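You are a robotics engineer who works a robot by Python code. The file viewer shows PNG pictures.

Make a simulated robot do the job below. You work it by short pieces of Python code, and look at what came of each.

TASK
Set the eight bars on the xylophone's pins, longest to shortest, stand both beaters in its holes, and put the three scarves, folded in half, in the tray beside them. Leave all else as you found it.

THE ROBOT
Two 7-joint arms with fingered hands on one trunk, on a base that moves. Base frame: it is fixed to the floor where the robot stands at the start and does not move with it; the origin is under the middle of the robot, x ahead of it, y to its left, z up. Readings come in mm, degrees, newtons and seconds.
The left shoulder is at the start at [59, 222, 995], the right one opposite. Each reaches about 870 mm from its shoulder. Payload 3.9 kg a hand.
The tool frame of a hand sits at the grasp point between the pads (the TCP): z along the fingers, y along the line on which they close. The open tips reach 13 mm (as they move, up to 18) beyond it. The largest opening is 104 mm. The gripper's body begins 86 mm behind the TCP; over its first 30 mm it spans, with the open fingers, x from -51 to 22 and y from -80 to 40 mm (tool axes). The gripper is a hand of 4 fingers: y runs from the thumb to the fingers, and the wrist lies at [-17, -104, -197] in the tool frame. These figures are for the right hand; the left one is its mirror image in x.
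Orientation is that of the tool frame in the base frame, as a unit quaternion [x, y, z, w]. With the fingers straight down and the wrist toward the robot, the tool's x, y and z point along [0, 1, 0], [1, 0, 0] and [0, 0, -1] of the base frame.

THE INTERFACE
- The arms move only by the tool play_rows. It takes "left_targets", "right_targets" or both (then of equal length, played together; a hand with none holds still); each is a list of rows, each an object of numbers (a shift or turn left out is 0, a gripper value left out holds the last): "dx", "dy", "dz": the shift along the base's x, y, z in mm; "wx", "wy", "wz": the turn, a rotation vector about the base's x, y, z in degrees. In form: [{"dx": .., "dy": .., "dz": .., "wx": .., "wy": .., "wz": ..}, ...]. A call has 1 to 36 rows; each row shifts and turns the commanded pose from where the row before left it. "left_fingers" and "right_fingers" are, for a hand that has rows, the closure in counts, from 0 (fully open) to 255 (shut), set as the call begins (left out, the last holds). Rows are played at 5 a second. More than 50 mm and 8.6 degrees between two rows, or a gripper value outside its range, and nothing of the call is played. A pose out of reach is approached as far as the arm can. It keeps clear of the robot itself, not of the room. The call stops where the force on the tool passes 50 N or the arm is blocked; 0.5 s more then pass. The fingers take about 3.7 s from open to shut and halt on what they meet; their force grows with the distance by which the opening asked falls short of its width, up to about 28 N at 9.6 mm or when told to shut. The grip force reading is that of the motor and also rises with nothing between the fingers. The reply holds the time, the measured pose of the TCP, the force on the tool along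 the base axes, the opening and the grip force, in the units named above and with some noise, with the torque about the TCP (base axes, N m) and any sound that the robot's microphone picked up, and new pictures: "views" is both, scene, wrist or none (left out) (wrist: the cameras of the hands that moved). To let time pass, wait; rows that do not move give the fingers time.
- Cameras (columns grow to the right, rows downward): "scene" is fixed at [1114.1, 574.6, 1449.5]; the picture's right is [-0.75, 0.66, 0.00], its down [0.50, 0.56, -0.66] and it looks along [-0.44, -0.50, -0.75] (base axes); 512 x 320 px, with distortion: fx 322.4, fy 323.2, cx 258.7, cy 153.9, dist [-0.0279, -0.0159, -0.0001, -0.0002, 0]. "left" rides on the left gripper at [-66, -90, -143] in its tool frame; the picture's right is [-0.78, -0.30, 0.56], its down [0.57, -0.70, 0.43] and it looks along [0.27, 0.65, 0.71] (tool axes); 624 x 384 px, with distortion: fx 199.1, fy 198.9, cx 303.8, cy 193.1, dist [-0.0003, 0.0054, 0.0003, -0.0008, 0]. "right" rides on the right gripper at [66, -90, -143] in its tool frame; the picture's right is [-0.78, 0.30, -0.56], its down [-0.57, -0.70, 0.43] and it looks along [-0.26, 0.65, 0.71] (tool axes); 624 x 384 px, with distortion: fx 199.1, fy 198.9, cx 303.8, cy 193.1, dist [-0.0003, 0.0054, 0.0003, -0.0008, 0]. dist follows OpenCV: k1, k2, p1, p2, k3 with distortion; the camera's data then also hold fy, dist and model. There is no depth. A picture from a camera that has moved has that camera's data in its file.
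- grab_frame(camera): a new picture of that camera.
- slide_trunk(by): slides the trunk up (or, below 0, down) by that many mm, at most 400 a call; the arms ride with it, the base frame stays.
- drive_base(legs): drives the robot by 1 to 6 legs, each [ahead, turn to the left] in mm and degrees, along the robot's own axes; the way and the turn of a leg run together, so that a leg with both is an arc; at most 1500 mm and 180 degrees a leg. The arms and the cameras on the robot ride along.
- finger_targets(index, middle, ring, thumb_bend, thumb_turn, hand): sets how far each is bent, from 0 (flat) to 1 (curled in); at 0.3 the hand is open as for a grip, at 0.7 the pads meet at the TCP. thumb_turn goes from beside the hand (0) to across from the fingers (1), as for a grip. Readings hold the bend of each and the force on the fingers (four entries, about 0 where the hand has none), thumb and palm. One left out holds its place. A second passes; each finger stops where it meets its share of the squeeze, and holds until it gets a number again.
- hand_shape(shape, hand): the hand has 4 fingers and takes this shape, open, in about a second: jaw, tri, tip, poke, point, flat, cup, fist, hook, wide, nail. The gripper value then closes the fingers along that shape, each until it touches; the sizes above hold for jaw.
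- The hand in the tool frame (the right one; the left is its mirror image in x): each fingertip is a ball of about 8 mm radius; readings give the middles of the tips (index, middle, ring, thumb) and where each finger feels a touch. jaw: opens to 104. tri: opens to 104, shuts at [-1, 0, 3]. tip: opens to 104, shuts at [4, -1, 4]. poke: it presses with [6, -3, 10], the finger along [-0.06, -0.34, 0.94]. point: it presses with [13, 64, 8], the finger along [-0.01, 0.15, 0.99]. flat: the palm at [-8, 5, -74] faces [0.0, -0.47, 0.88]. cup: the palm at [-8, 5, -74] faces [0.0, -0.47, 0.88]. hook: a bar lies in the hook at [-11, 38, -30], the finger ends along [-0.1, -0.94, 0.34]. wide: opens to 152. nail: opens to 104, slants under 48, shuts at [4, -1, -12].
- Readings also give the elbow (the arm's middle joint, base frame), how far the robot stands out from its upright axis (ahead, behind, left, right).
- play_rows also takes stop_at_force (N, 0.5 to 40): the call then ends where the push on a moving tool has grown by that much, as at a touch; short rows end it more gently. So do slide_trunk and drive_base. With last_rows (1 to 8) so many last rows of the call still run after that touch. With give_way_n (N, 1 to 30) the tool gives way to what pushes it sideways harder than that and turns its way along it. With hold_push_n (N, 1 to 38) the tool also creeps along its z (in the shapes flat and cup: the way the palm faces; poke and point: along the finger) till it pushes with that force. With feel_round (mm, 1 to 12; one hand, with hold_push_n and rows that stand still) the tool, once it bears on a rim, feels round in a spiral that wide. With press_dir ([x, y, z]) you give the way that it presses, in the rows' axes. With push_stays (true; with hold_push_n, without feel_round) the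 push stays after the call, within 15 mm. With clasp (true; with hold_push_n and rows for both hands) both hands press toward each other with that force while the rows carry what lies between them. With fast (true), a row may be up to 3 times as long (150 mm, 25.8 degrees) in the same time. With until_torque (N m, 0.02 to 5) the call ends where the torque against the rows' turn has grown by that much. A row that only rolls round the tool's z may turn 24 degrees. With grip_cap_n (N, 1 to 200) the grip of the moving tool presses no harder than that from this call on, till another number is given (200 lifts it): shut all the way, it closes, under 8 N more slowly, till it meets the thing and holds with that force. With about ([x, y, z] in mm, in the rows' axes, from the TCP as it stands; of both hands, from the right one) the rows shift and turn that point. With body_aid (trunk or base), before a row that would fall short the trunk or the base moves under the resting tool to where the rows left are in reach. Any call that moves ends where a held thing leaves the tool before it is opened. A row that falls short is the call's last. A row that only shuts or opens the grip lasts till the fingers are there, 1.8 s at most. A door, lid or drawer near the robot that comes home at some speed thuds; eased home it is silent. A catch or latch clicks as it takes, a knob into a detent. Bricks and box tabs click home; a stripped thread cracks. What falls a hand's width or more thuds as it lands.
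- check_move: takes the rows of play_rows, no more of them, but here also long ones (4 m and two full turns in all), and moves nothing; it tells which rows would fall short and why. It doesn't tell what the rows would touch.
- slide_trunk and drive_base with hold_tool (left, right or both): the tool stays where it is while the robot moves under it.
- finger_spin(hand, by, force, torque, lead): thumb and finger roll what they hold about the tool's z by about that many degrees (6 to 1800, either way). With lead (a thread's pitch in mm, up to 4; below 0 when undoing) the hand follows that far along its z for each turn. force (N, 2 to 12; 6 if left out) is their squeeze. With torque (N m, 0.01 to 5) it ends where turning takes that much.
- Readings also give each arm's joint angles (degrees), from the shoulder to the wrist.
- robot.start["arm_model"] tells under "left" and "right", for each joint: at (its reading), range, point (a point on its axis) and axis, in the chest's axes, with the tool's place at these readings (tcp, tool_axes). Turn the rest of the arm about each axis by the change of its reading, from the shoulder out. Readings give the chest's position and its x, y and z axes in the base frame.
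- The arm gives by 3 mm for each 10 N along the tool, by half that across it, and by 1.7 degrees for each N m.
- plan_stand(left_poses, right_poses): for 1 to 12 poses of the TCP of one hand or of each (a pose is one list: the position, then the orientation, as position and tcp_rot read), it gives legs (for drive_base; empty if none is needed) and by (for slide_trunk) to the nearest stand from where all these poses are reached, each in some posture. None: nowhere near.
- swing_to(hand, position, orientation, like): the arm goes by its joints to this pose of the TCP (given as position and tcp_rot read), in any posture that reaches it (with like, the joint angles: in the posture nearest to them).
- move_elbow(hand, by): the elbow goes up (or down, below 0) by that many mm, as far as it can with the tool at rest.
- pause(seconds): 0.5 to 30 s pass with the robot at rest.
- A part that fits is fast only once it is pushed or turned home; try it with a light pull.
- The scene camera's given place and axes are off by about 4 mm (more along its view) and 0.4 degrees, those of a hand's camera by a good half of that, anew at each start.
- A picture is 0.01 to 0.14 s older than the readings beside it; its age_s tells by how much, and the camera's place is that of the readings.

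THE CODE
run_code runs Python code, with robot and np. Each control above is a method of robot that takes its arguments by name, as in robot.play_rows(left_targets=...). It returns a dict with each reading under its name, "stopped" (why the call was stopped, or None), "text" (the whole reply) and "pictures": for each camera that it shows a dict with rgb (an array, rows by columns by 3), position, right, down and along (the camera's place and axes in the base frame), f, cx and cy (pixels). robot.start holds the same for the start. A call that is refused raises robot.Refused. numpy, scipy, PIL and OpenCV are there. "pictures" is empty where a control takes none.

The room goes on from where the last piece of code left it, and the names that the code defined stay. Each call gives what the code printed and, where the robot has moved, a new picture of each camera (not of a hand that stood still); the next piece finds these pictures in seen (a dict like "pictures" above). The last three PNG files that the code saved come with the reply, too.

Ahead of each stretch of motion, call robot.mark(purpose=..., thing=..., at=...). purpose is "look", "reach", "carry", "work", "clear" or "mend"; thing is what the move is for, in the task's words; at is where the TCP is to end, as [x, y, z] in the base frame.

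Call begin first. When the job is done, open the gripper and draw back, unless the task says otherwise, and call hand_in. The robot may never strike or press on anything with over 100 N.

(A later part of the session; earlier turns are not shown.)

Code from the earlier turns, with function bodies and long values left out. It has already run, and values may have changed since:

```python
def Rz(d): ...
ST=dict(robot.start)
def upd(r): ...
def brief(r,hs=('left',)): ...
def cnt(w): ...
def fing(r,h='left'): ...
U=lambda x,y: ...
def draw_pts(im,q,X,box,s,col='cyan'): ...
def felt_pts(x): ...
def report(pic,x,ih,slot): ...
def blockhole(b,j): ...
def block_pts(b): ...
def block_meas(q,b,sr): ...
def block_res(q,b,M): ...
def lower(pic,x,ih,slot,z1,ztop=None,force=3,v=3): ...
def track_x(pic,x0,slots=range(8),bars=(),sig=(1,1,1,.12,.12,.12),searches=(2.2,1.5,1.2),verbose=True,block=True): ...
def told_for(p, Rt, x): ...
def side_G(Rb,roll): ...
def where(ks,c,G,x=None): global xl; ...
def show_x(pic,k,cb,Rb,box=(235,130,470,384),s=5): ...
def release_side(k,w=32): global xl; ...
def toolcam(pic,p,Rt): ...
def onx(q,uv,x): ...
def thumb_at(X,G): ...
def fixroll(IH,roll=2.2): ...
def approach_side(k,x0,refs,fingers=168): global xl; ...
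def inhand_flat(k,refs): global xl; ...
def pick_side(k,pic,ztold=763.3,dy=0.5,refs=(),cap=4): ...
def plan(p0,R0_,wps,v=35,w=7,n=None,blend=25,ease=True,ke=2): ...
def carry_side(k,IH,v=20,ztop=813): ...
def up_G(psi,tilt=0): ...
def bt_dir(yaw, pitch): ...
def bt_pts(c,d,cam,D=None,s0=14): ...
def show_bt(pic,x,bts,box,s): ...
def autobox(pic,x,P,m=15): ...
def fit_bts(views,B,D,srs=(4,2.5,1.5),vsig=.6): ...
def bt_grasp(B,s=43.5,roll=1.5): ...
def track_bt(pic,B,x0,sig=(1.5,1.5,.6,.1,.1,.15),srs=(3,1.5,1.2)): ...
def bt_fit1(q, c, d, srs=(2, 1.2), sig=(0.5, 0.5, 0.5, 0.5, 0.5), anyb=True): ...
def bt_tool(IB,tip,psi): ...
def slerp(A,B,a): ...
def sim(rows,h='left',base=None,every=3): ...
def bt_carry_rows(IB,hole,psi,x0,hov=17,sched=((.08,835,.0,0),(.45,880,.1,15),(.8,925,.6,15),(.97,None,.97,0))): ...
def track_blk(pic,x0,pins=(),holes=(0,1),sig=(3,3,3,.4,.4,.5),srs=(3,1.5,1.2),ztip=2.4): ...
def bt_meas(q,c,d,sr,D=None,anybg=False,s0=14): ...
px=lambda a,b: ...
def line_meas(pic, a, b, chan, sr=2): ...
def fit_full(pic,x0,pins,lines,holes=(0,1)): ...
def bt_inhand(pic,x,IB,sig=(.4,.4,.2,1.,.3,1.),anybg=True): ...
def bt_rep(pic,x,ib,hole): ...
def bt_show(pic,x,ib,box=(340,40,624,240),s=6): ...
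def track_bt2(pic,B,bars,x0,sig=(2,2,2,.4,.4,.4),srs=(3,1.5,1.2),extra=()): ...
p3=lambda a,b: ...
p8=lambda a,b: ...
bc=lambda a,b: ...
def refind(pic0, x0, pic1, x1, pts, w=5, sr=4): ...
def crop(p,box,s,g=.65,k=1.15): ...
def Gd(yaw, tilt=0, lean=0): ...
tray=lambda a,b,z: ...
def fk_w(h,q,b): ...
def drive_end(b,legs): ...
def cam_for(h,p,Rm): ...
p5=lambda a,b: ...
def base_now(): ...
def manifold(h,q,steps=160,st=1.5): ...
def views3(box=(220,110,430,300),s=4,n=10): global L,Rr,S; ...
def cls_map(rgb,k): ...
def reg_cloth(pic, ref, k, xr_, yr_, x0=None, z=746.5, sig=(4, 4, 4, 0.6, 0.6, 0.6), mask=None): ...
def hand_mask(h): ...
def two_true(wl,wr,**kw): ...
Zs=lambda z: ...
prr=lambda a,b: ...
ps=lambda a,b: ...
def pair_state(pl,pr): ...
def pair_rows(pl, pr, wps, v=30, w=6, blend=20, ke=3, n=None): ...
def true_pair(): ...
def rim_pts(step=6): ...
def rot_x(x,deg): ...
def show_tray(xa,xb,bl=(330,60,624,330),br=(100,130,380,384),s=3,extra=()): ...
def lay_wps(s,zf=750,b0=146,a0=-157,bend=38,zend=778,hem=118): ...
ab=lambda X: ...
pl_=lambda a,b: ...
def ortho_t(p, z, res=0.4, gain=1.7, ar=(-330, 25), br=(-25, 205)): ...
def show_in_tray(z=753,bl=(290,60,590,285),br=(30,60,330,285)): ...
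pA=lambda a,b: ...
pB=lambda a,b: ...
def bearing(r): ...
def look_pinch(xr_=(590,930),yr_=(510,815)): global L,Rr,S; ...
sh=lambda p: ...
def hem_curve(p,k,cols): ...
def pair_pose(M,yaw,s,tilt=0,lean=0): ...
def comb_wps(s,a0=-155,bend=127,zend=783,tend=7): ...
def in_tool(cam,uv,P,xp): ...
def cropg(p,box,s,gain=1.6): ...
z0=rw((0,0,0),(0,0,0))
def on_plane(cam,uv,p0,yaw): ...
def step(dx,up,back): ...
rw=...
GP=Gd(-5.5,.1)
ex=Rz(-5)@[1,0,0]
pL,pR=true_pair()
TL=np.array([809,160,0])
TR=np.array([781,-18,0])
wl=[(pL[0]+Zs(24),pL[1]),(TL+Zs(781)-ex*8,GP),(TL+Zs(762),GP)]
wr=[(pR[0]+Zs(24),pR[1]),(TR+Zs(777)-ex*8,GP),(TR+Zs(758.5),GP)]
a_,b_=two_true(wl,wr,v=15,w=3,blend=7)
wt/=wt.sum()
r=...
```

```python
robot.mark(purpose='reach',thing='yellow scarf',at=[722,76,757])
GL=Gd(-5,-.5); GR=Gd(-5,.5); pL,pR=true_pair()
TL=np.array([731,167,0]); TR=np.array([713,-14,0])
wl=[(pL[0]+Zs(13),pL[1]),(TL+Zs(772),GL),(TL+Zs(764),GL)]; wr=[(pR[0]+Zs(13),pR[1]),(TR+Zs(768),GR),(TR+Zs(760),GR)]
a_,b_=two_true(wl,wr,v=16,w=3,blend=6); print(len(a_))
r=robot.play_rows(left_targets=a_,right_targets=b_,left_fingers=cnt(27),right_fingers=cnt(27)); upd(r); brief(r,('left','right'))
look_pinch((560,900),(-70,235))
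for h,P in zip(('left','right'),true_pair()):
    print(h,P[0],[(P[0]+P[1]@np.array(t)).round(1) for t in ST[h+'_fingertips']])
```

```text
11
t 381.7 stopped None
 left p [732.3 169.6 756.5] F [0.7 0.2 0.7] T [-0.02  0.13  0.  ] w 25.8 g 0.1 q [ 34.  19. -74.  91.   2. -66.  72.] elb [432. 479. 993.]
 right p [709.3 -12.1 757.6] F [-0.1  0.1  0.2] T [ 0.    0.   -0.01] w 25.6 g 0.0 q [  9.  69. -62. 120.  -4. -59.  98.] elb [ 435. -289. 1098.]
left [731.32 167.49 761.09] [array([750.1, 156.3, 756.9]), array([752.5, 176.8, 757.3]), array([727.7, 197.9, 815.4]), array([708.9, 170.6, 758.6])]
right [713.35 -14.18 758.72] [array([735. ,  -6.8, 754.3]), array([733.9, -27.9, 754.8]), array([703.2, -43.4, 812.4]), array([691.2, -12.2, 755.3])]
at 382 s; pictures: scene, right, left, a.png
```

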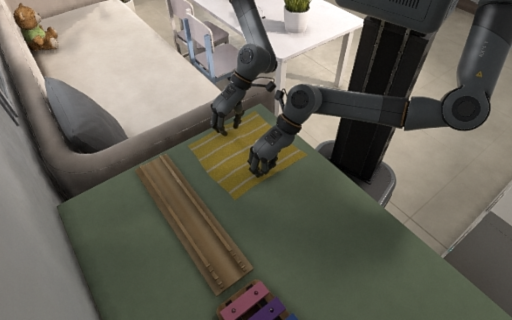

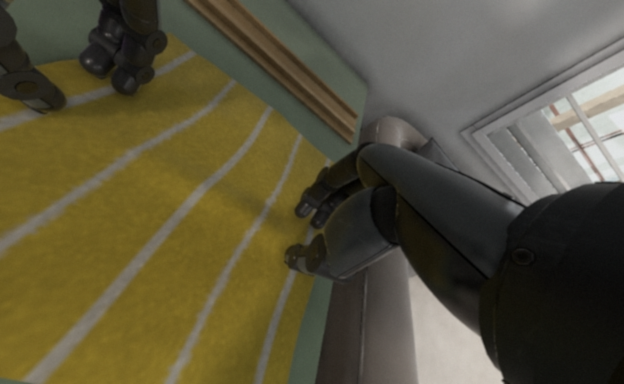

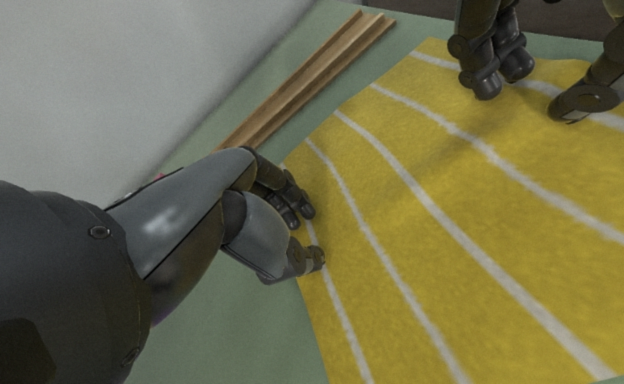

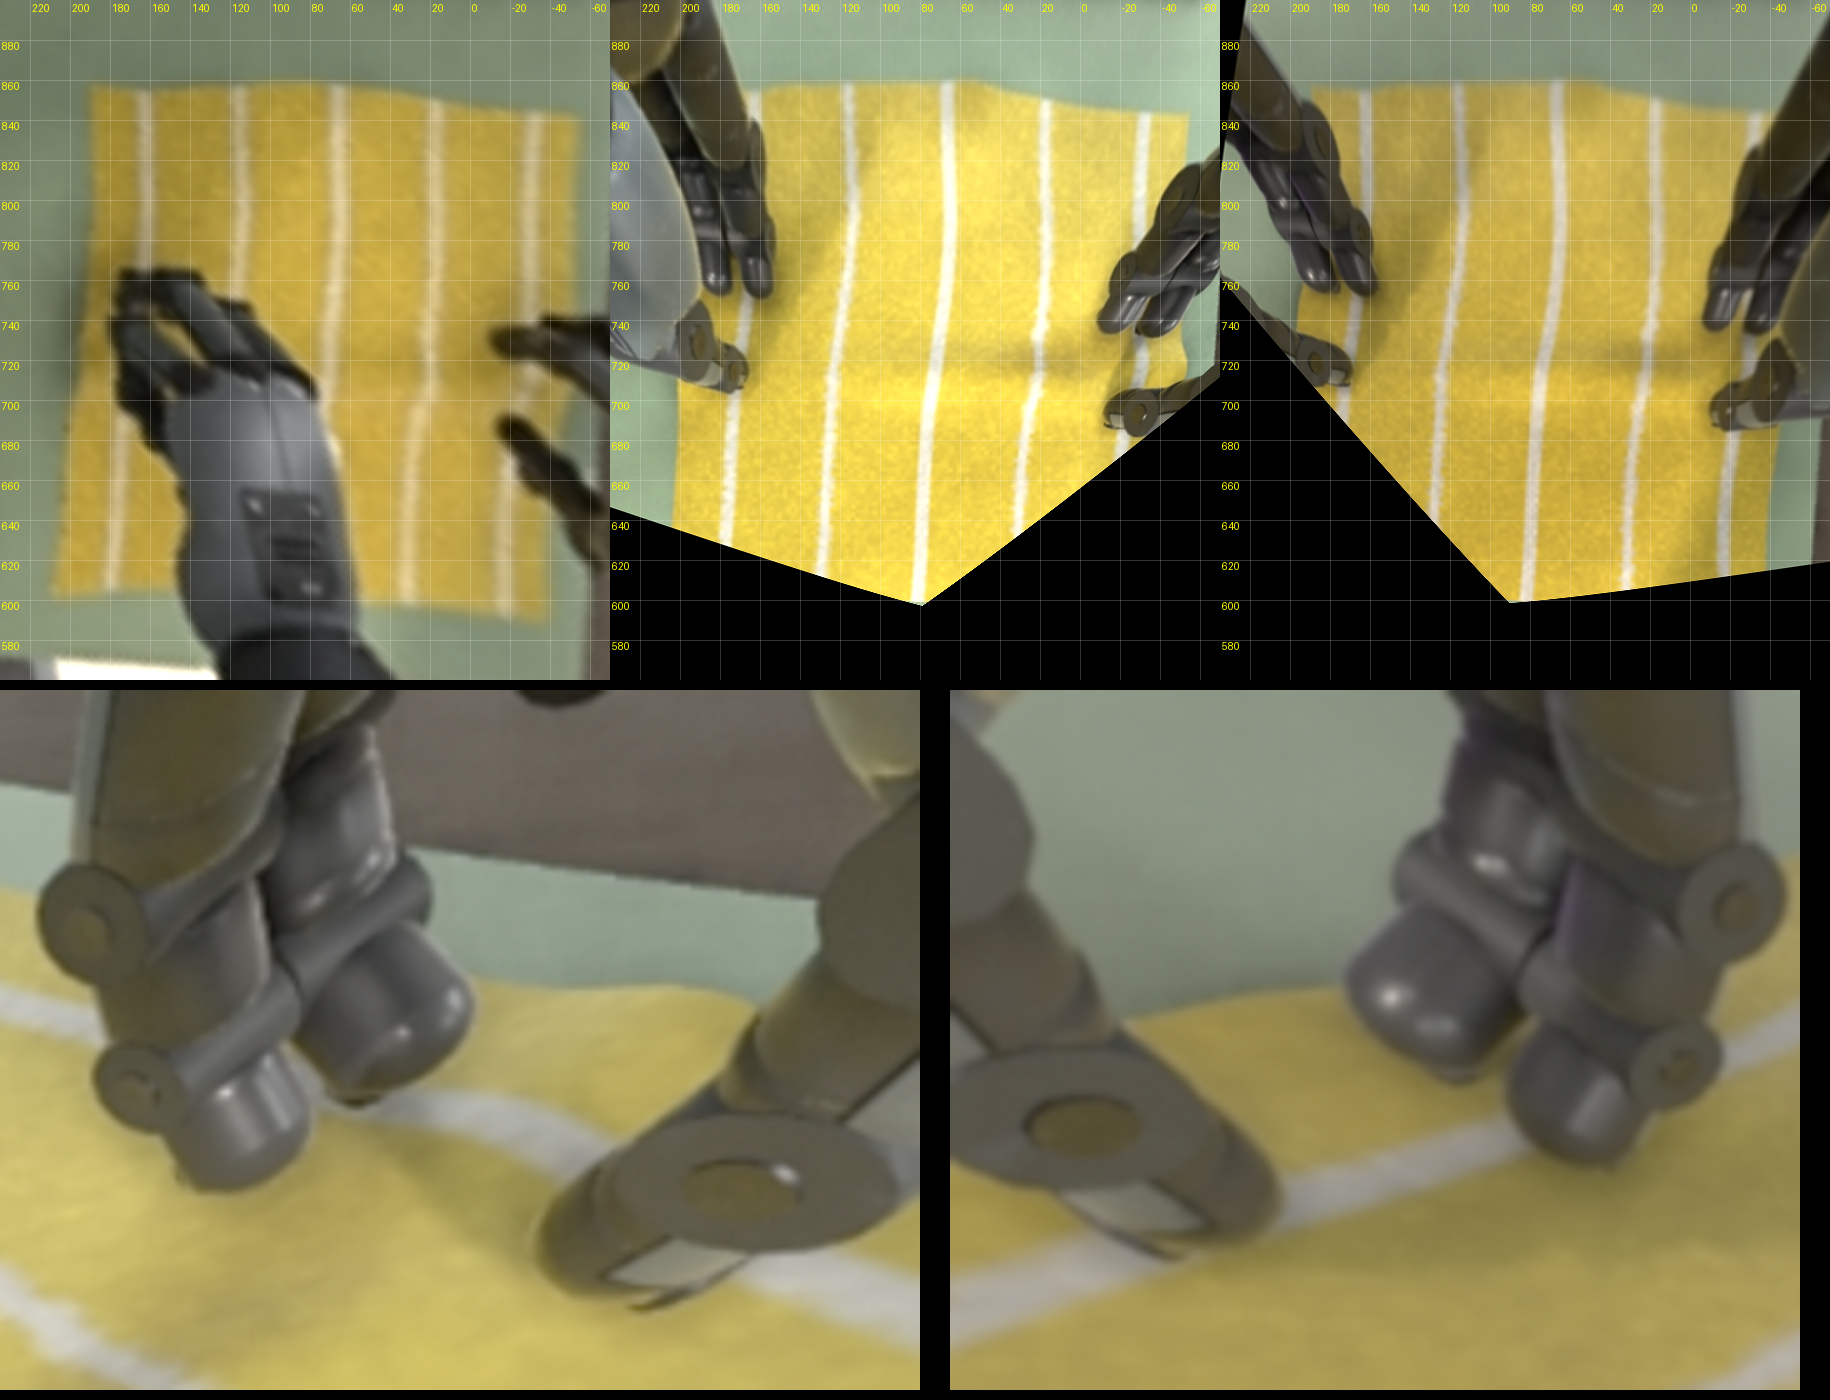

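```python
F0={h:(np.array(r[h+'_ft_force']),np.array(r[h+'_torque'])) for h in ('left','right')}
robot.mark(purpose='work',thing='yellow scarf',at=[724,76,756])
r=robot.play_rows(left_targets=[z0]*8,right_targets=[rw(ex*4)]+[z0]*7,hold_push_n=6); upd(r); brief(r,('left','right')); fing(r,'left'); fing(r,'right'); bearing(r)
for h,P in zip(('left','right'),true_pair()):
    print(h,P[0],[(P[0]+P[1]@np.array(t)).round(1) for t in ST[h+'_fingertips']])
look_pinch((560,900),(-70,235))
```

```text
t 383.8 stopped None
 left p [732.2 169.9 753.9] F [0.2 2.5 7.6] T [-0.08  0.21 -0.1 ] w 24.0 g 0.1 q [ 34.  19. -74.  90.   1. -66.  72.] elb [431. 478. 993.]
 right p [713.6 -11.9 753.5] F [-0.1 -0.6  4.9] T [-0.01  0.11  0.  ] w 26.4 g 0.0 q [  9.  68. -62. 118.  -4. -58.  97.] elb [ 437. -286. 1094.]
 ff [0.0, 0.1, 0.1, 0.0, 0.1, 0.0] tips [[-8.7, 21.3, 3.9], [10.3, 20.6, 3.9], [29.9, -6.8, -54.3], [0.6, -21.3, 2.9]] touch None
 ff [0.1, 0.0, 0.0, 0.0, 0.4, 0.1] tips [[9.4, 20.8, 4.6], [-11.7, 21.7, 4.1], [-30.0, -6.9, -53.8], [-0.1, -22.3, 3.2]] touch [None, None, None, [3.0, -25.3, 12.8]]
left push 6.9 bears at tool y -11
right push 4.7 bears at tool y -23
left [731.19 167.8  758.49] [array([751.7, 157.4, 754.4]), array([752.5, 176.4, 754.4]), array([727.3, 198.2, 812.8]), array([710. , 170.1, 755.8])]
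right [717.64 -14.02 754.61] [array([739.3,  -6.6, 750.2]), array([738.2, -27.7, 750.7]), array([707.5, -43.3, 808.3]), array([695.5, -12. , 751.2])]
at 384 s; pictures: scene, right, a.png
```

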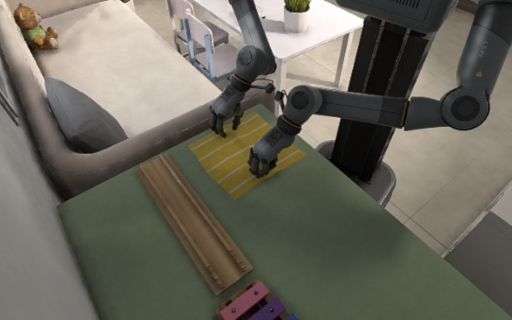

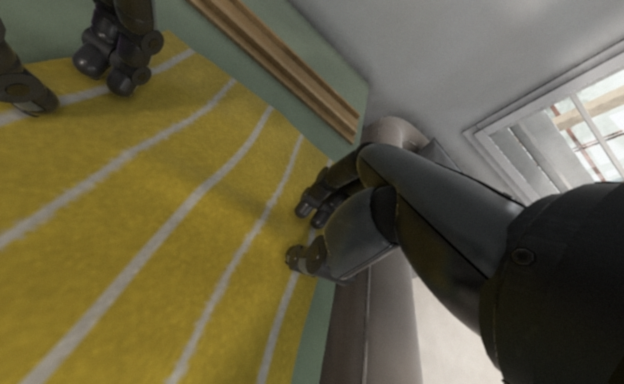

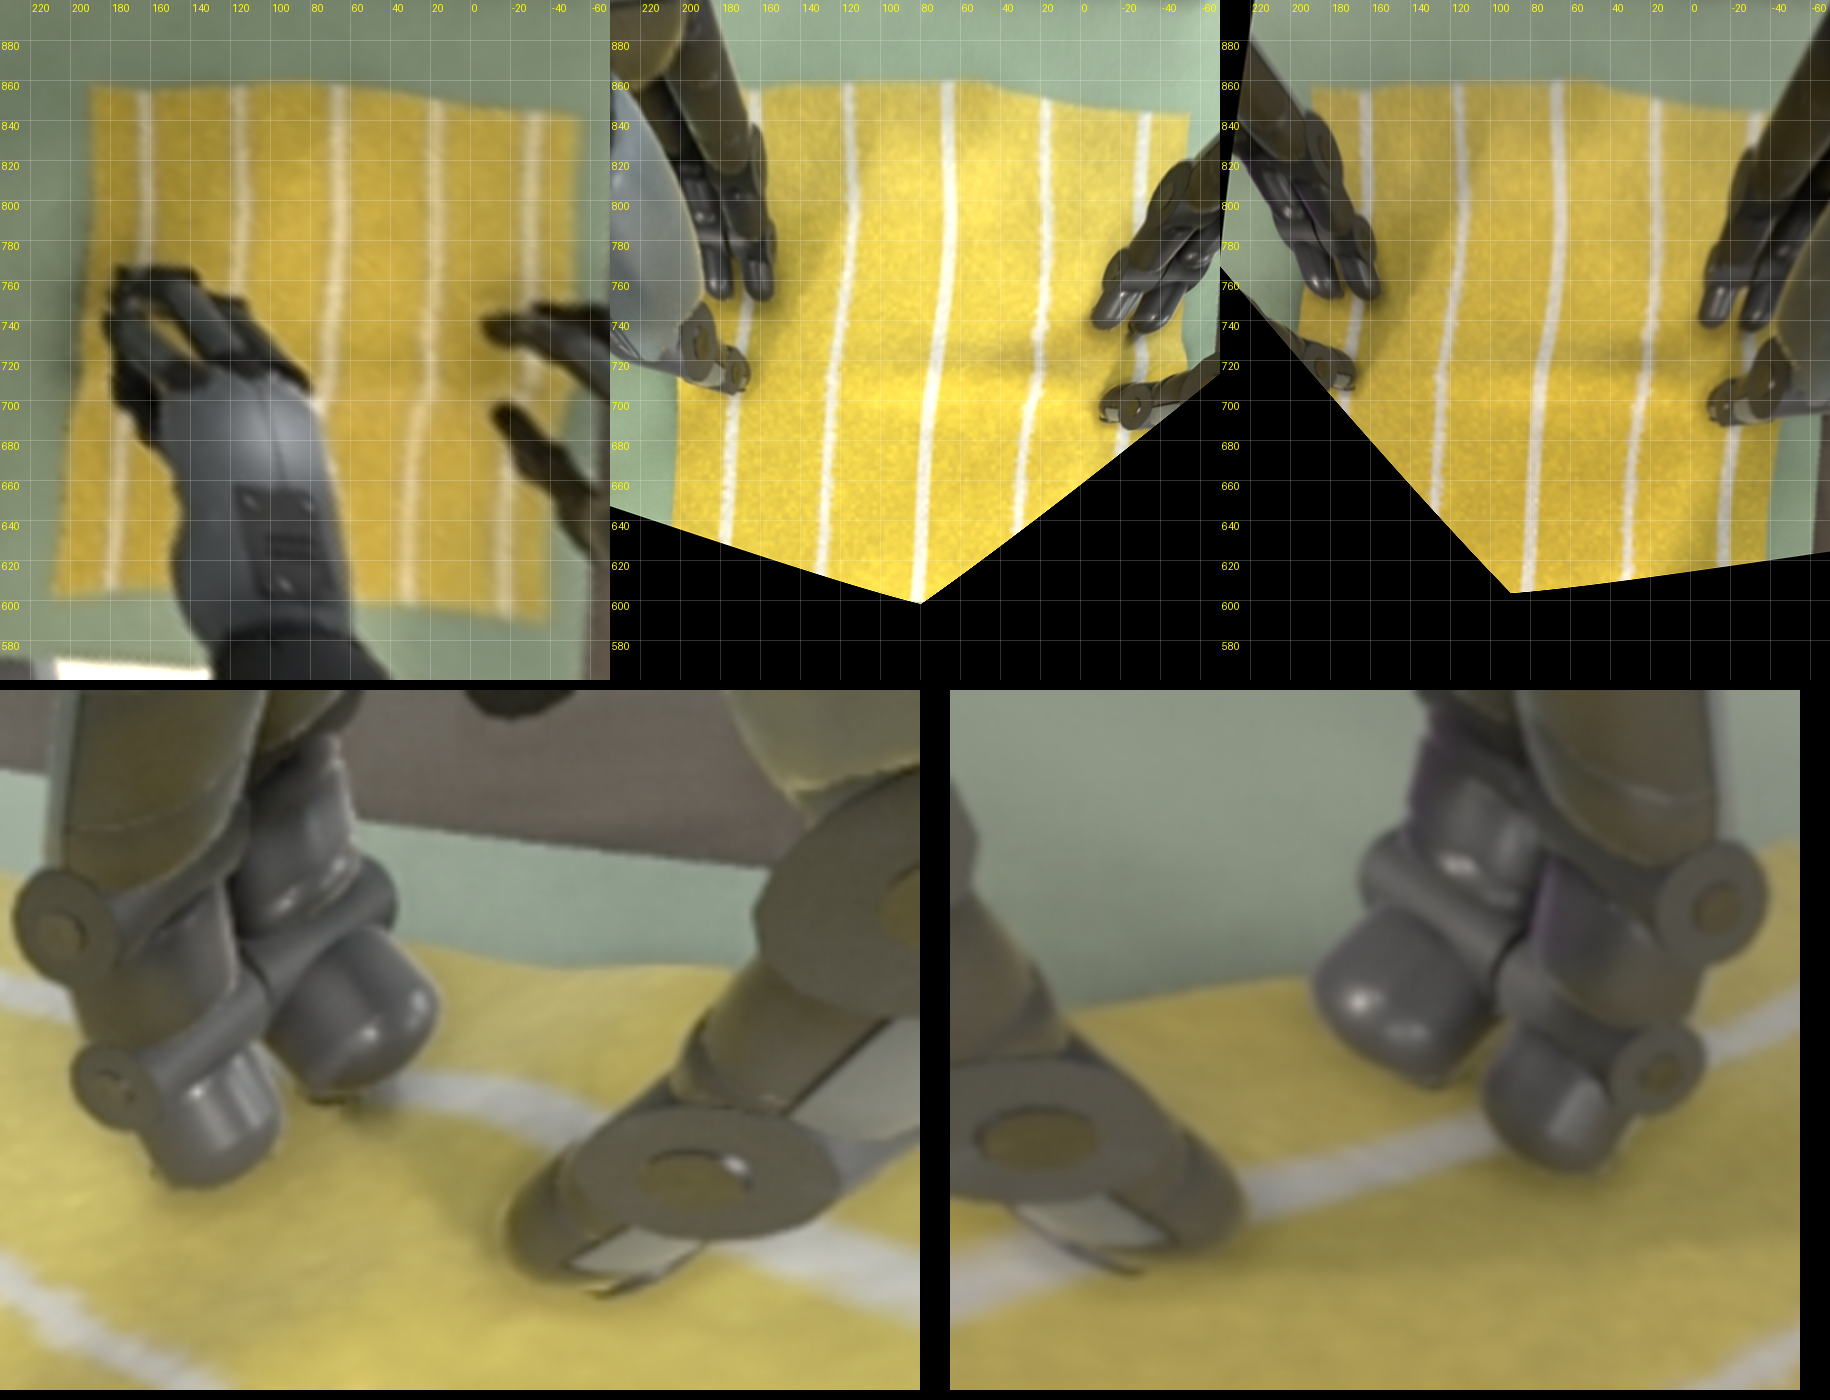

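```python
r=robot.play_rows(left_targets=[z0]*4,right_targets=[rw((0,0,0),.25*GR[:,0])]+[z0]*3,left_fingers=cnt(14),right_fingers=cnt(15),hold_push_n=6); upd(r); brief(r,('left','right')); fing(r,'left'); fing(r,'right'); bearing(r)
for h,P in zip(('left','right'),true_pair()):
    print(h,P[0],[(P[0]+P[1]@np.array(t)).round(1) for t in ST[h+'_fingertips']])
look_pinch((560,900),(-70,235))
```

```text
t 385.1 stopped None
 left p [732.5 169.2 752.8] F [1.2 0.1 5.1] T [-0.05  0.05 -0.02] w 10.4 g 1.3 q [ 33.  19. -75.  90.   1. -65.  72.] elb [431. 478. 992.]
 right p [713.3 -11.8 751.6] F [-0.3  0.   1.6] T [0.04 0.   0.01] w 12.0 g 4.1 q [  9.  68. -62. 118.  -4. -58.  98.] elb [ 436. -286. 1093.]
 ff [0.0, 0.1, 0.0, 0.0, 0.0, 0.0] tips [[-8.3, 12.9, 3.4], [10.7, 11.7, 2.6], [29.6, -6.7, -59.7], [-1.4, -10.1, 2.0]] touch None
 ff [0.0, 0.1, 0.0, 0.0, 0.1, 0.0] tips [[8.0, 8.7, 2.5], [-11.9, 9.6, 2.1], [-29.5, -7.3, -60.0], [0.4, -6.8, 0.1]] touch None
left push 4.4 bears at tool y 19
right push 1.4 bears at tool y -3
left [731.51 167.1  757.38] [array([743.7, 157.8, 753.9]), array([744. , 176.8, 754.7]), array([727.7, 197.2, 817.1]), array([721.3, 166.5, 755.5])]
right [717.34 -13.9  752.72] [array([726.8,  -6.7, 750.3]), array([725.8, -26.6, 750.7]), array([706.8, -42.6, 812.6]), array([710.6, -12.9, 752.6])]
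at 385 s; pictures: scene, right, left, a.png
```

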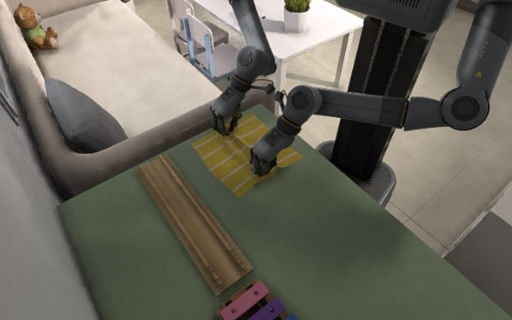

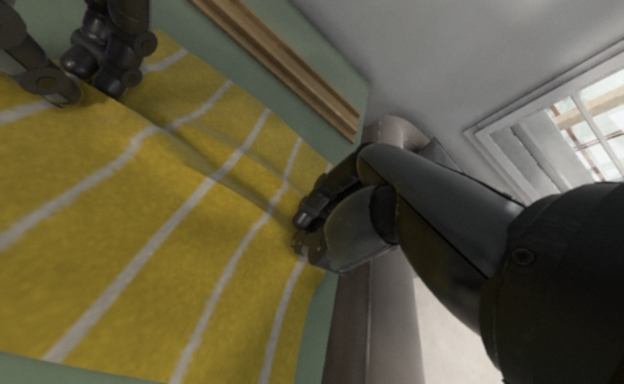

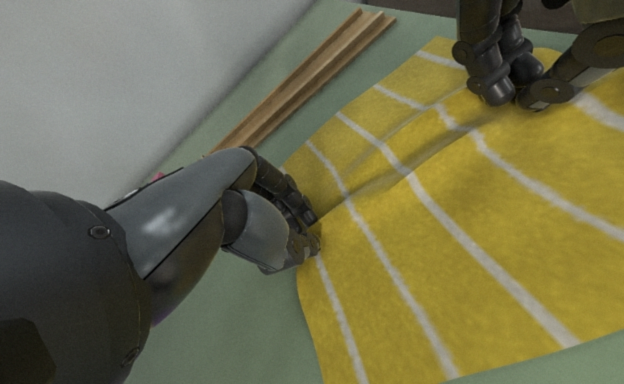

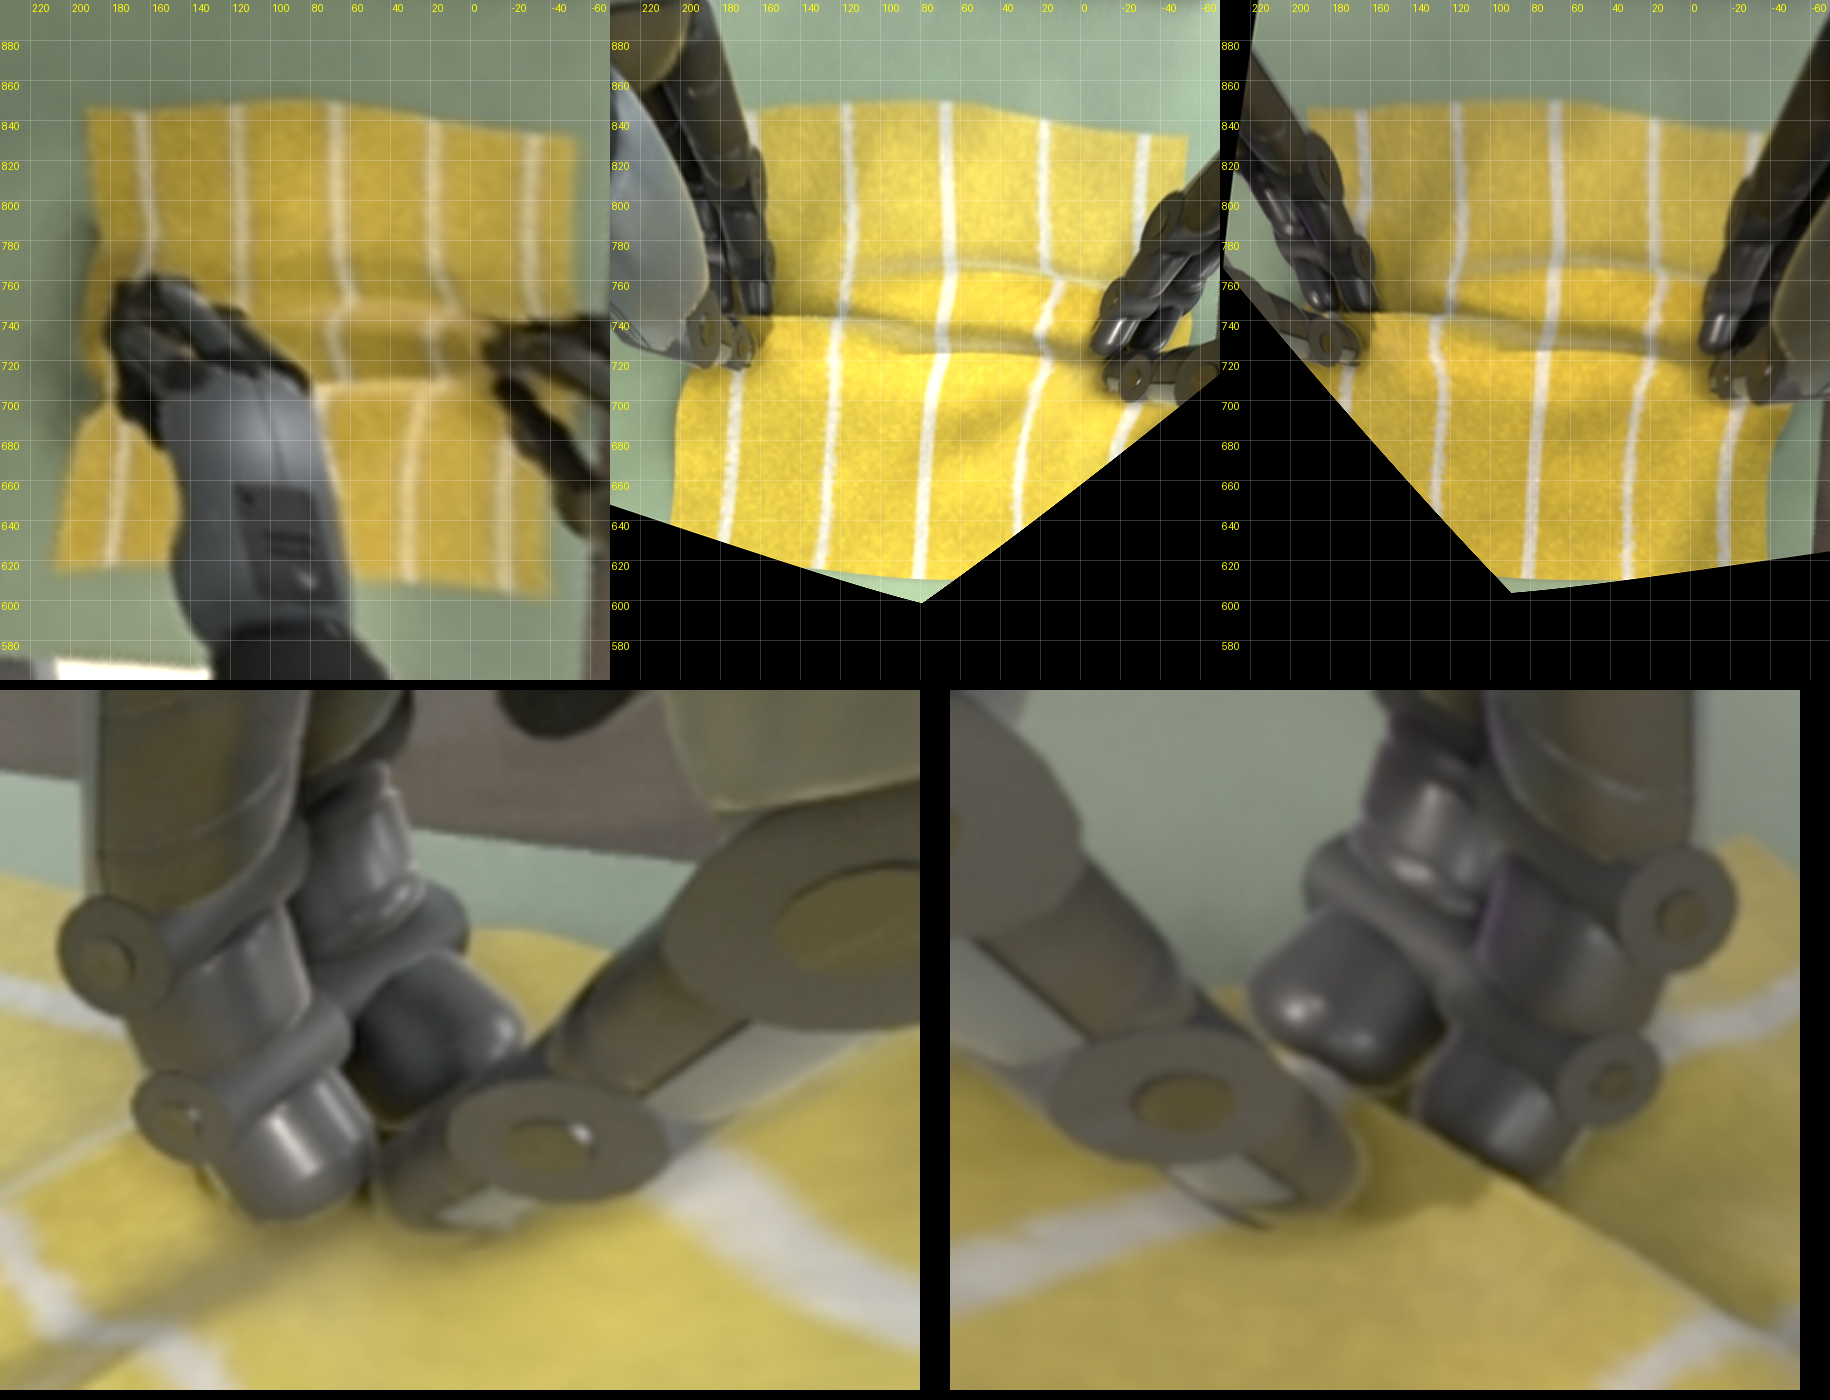

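```python
r=robot.play_rows(left_targets=[rw(Zs(6)),rw(Zs(5)),rw(Zs(1)),z0,z0],right_targets=[rw(Zs(8)),rw(Zs(7)),rw(Zs(1)+ex*1),z0,z0],left_fingers=cnt(41),right_fingers=cnt(41)); upd(r); brief(r,('left','right'))
for h,P in zip(('left','right'),true_pair()):
    print(h,P[0],[(P[0]+P[1]@np.array(t)).round(1) for t in ST[h+'_fingertips']])
look_pinch((560,900),(-70,235))
```

```text
t 386.6 stopped None
 left p [731.9 169.6 762.7] F [0.4 0.2 0.9] T [-0.02  0.12 -0.03] w 39.1 g 0.1 q [ 34.  19. -74.  92.   2. -67.  72.] elb [432. 480. 993.]
 right p [714.  -12.7 766.8] F [-0.2  0.3  0. ] T [-0.03 -0.02 -0.03] w 38.8 g 0.0 q [  9.  70. -61. 121.  -2. -59.  97.] elb [ 437. -290. 1102.]
left [731.03 167.46 767.29] [array([758.4, 156.2, 763.2]), array([758.8, 176.5, 763.6]), array([727. , 198.5, 821.4]), array([702.8, 169.5, 764.7])]
right [718.08 -14.64 767.92] [array([746.8,  -7.4, 764.8]), array([743.6, -29. , 763.9]), array([707.6, -43.8, 821.8]), array([690.4, -13. , 764.9])]
at 387 s; pictures: scene, right, left, a.png
```

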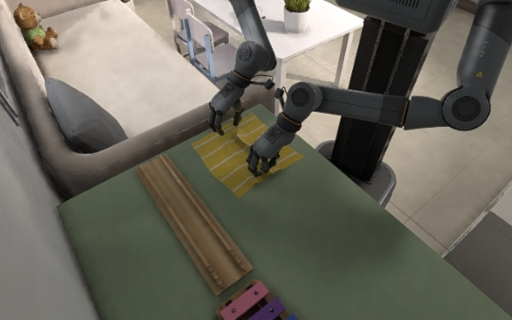

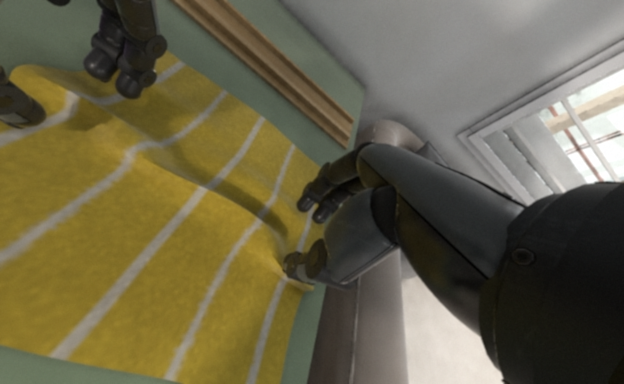

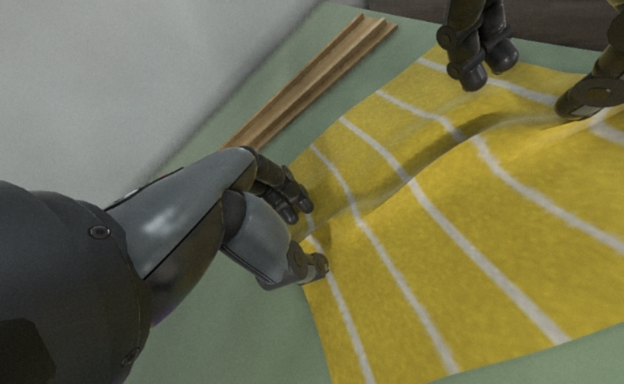

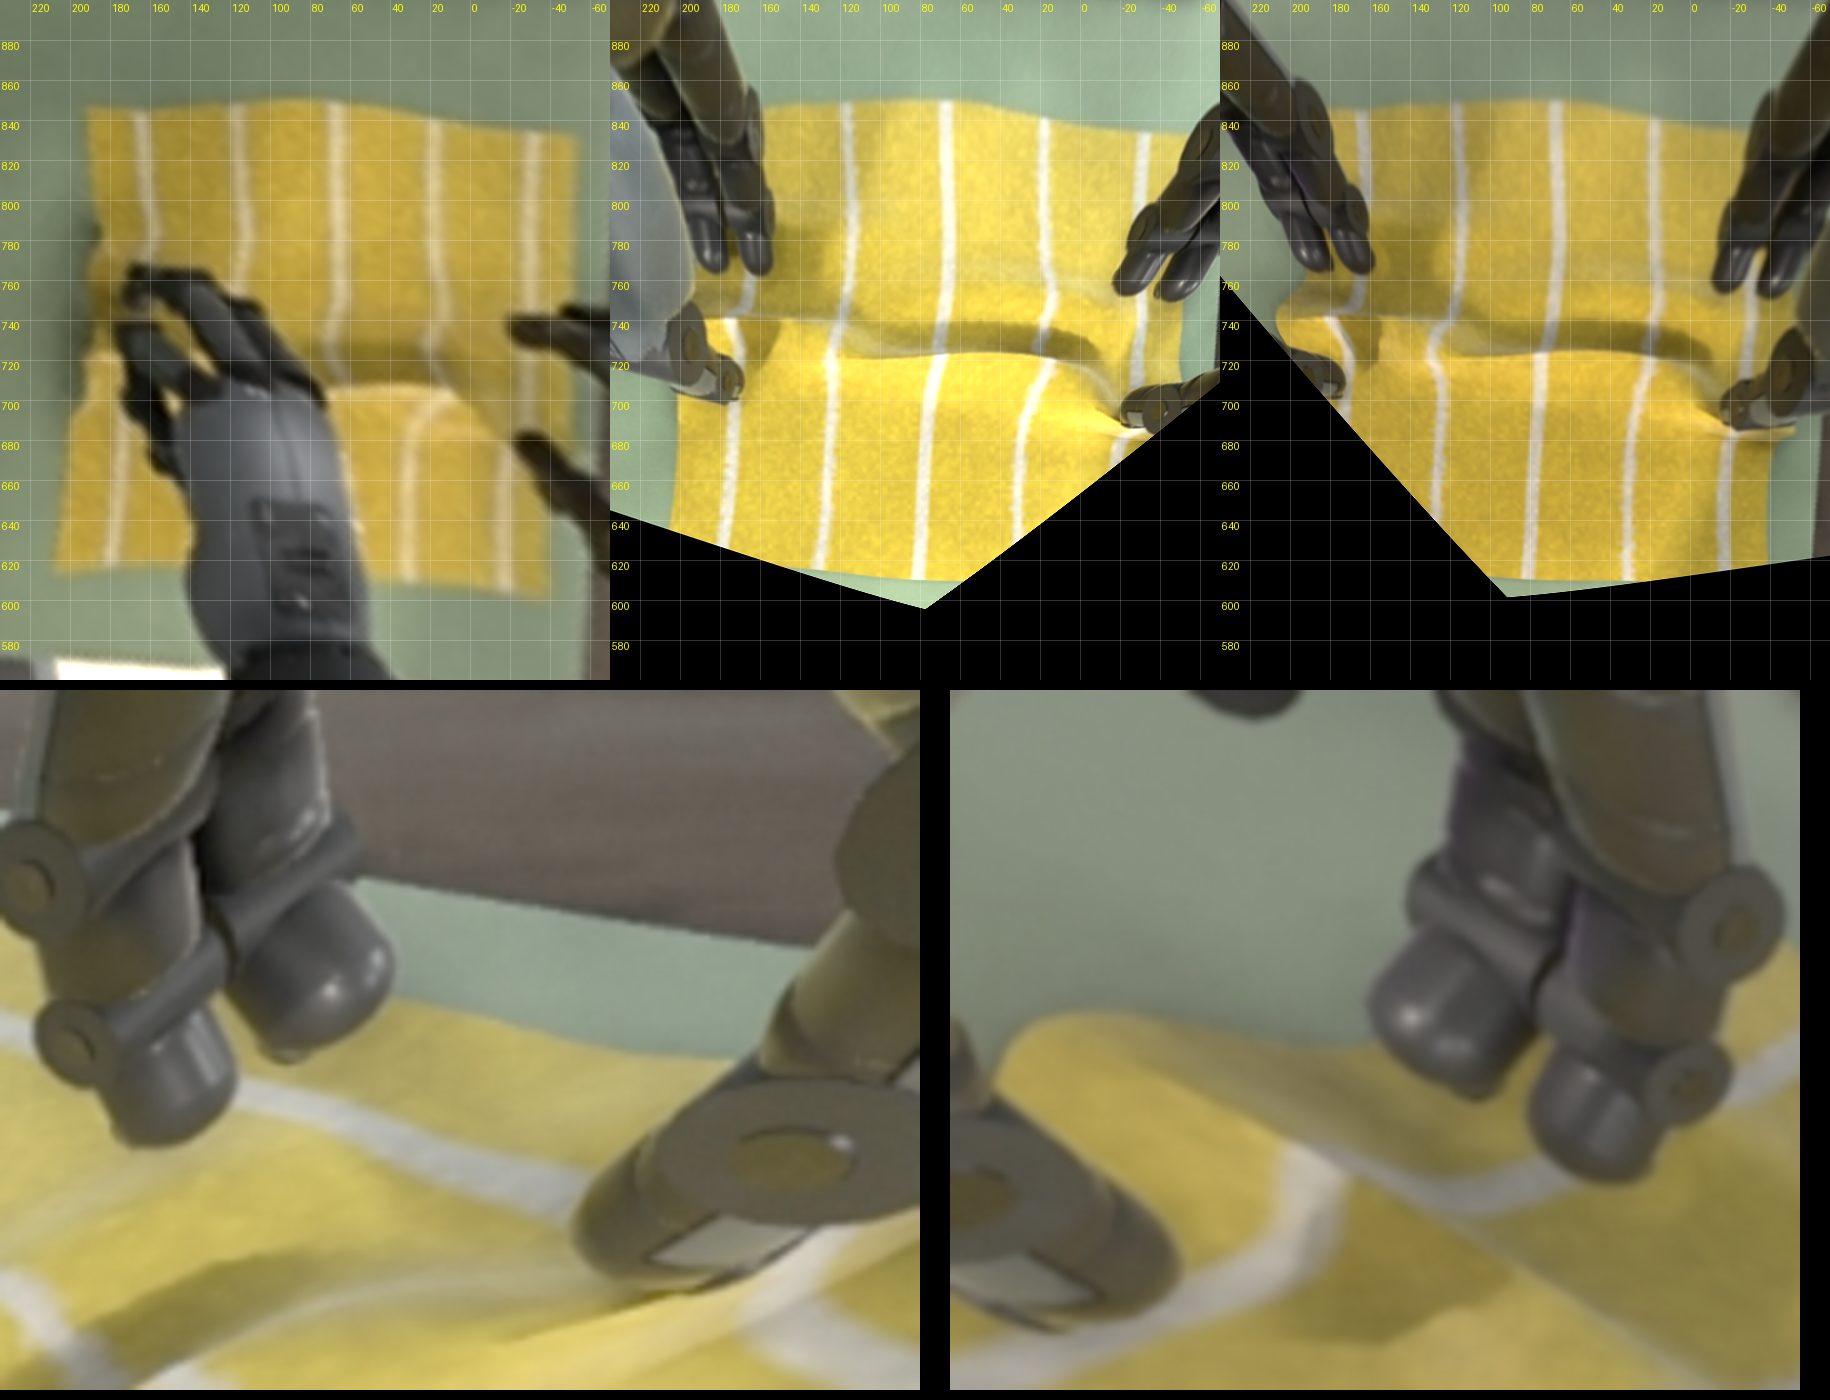

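```python
robot.mark(purpose='mend',thing='yellow scarf',at=[720,-14,760])
rows=[rw(Zs(8)+ex*3),rw(Zs(7)),rw(Zs(1)-ex*7),rw(-ex*9),rw(-ex*5+Zs(-2)),rw(Zs(-8)),rw(Zs(-8)),rw(Zs(-4))]
r=robot.play_rows(right_targets=rows,right_fingers=cnt(69)); upd(r); brief(r,('right',))
for h,P in zip(('left','right'),true_pair()):
    print(h,P[0],[(P[0]+P[1]@np.array(t)).round(1) for t in ST[h+'_fingertips']])
look_pinch((560,900),(-70,235))
```

```text
t 388.5 stopped None
 right p [696.4 -11.2 761.5] F [0.  0.1 0. ] T [-0.02  0.   -0.02] w 68.1 g 0.0 q [  6.  69. -61. 122.  -5. -60.  98.] elb [ 427. -292. 1099.]
left [730.92 167.49 767.19] [array([758.2, 156.2, 763.1]), array([758.7, 176.5, 763.5]), array([726.9, 198.5, 821.3]), array([702.7, 169.5, 764.6])]
right [700.44 -13.35 762.64] [array([743.9,  -6.1, 759.2]), array([740.9, -28.5, 759.1]), array([689.9, -42.5, 816.6]), array([658.1,  -9.8, 758.9])]
at 389 s; pictures: scene, right, a.png
```

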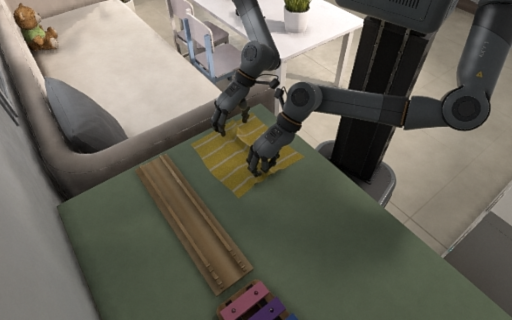

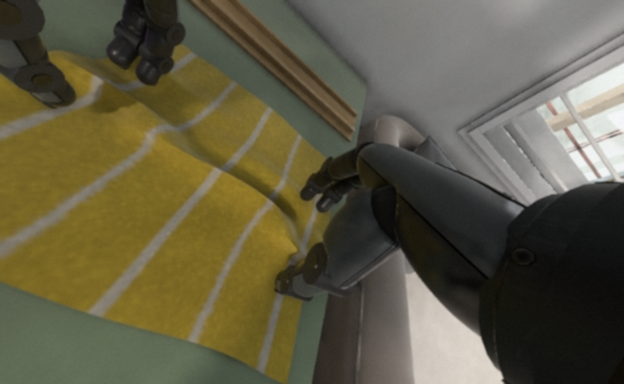

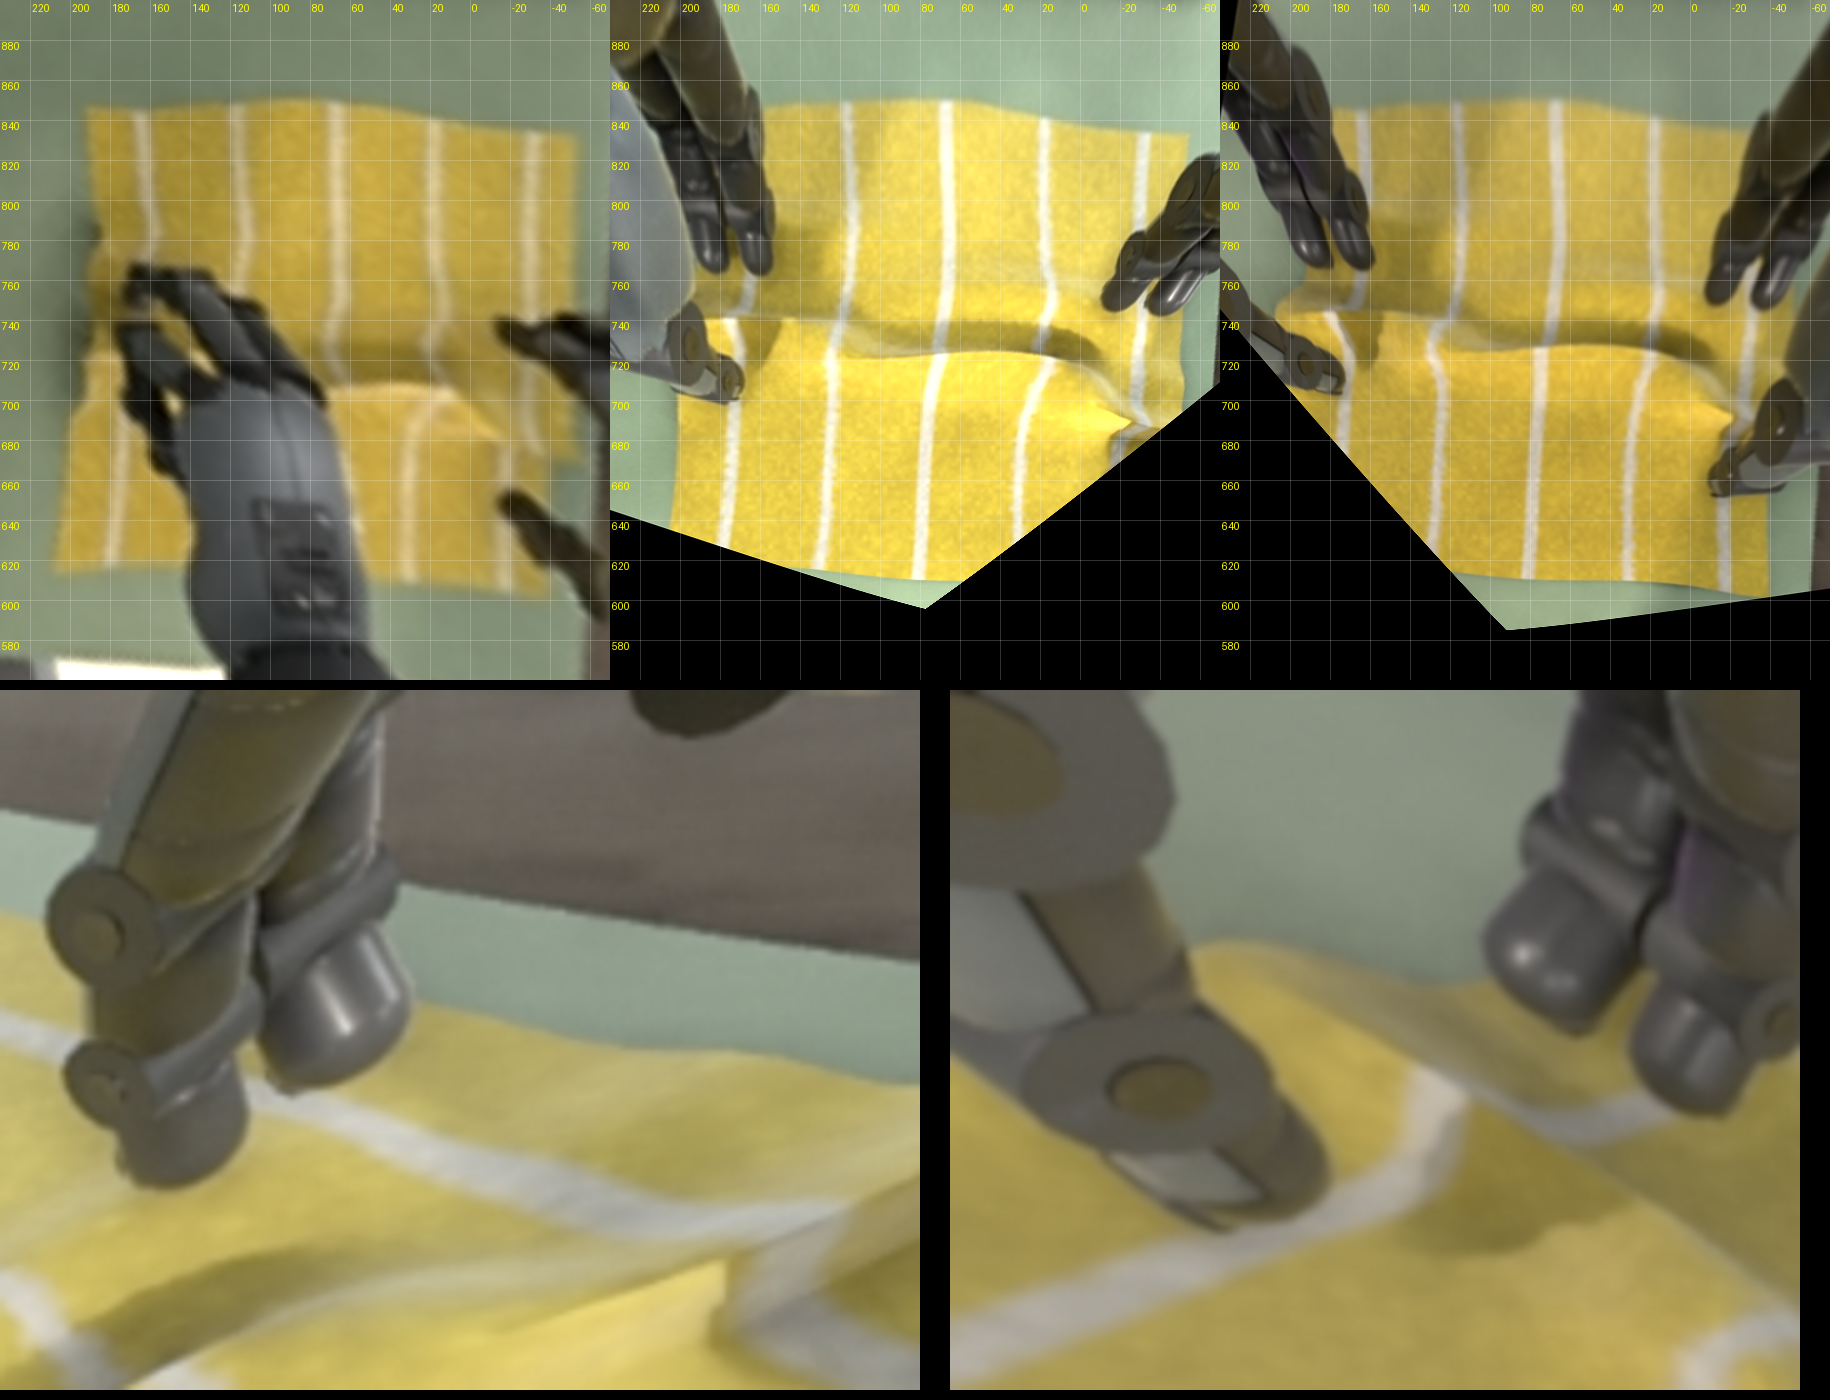

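```python
rows=[rw(Zs(-2.5)+ex*2),rw(ex*4),rw(ex*4),rw(ex*4),rw(ex*3),rw(ex*2),z0]
r=robot.play_rows(right_targets=rows,right_fingers=cnt(34)); upd(r); brief(r,('right',))
for h,P in zip(('left','right'),true_pair()):
    print(h,P[0],[(P[0]+P[1]@np.array(t)).round(1) for t in ST[h+'_fingertips']])
look_pinch((560,900),(-70,235))
```

```text
t 390.1 stopped None
 right p [715.6 -13.1 758.3] F [-0.2 -0.2  0.1] T [ 0.02 -0.02  0.01] w 34.0 g 0.1 q [  9.  69. -62. 119.  -3. -58.  97.] elb [ 437. -288. 1098.]
left [731.02 167.49 767.09] [array([758.3, 156.2, 763. ]), array([758.8, 176.5, 763.4]), array([727. , 198.5, 821.2]), array([702.8, 169.5, 764.5])]
right [719.64 -15.19 759.39] [array([744.6,  -8.9, 756.2]), array([743.4, -28.5, 755.8]), array([709.1, -44.4, 813.3]), array([694.6, -13.7, 756.2])]
at 390 s; pictures: scene, right, a.png
```

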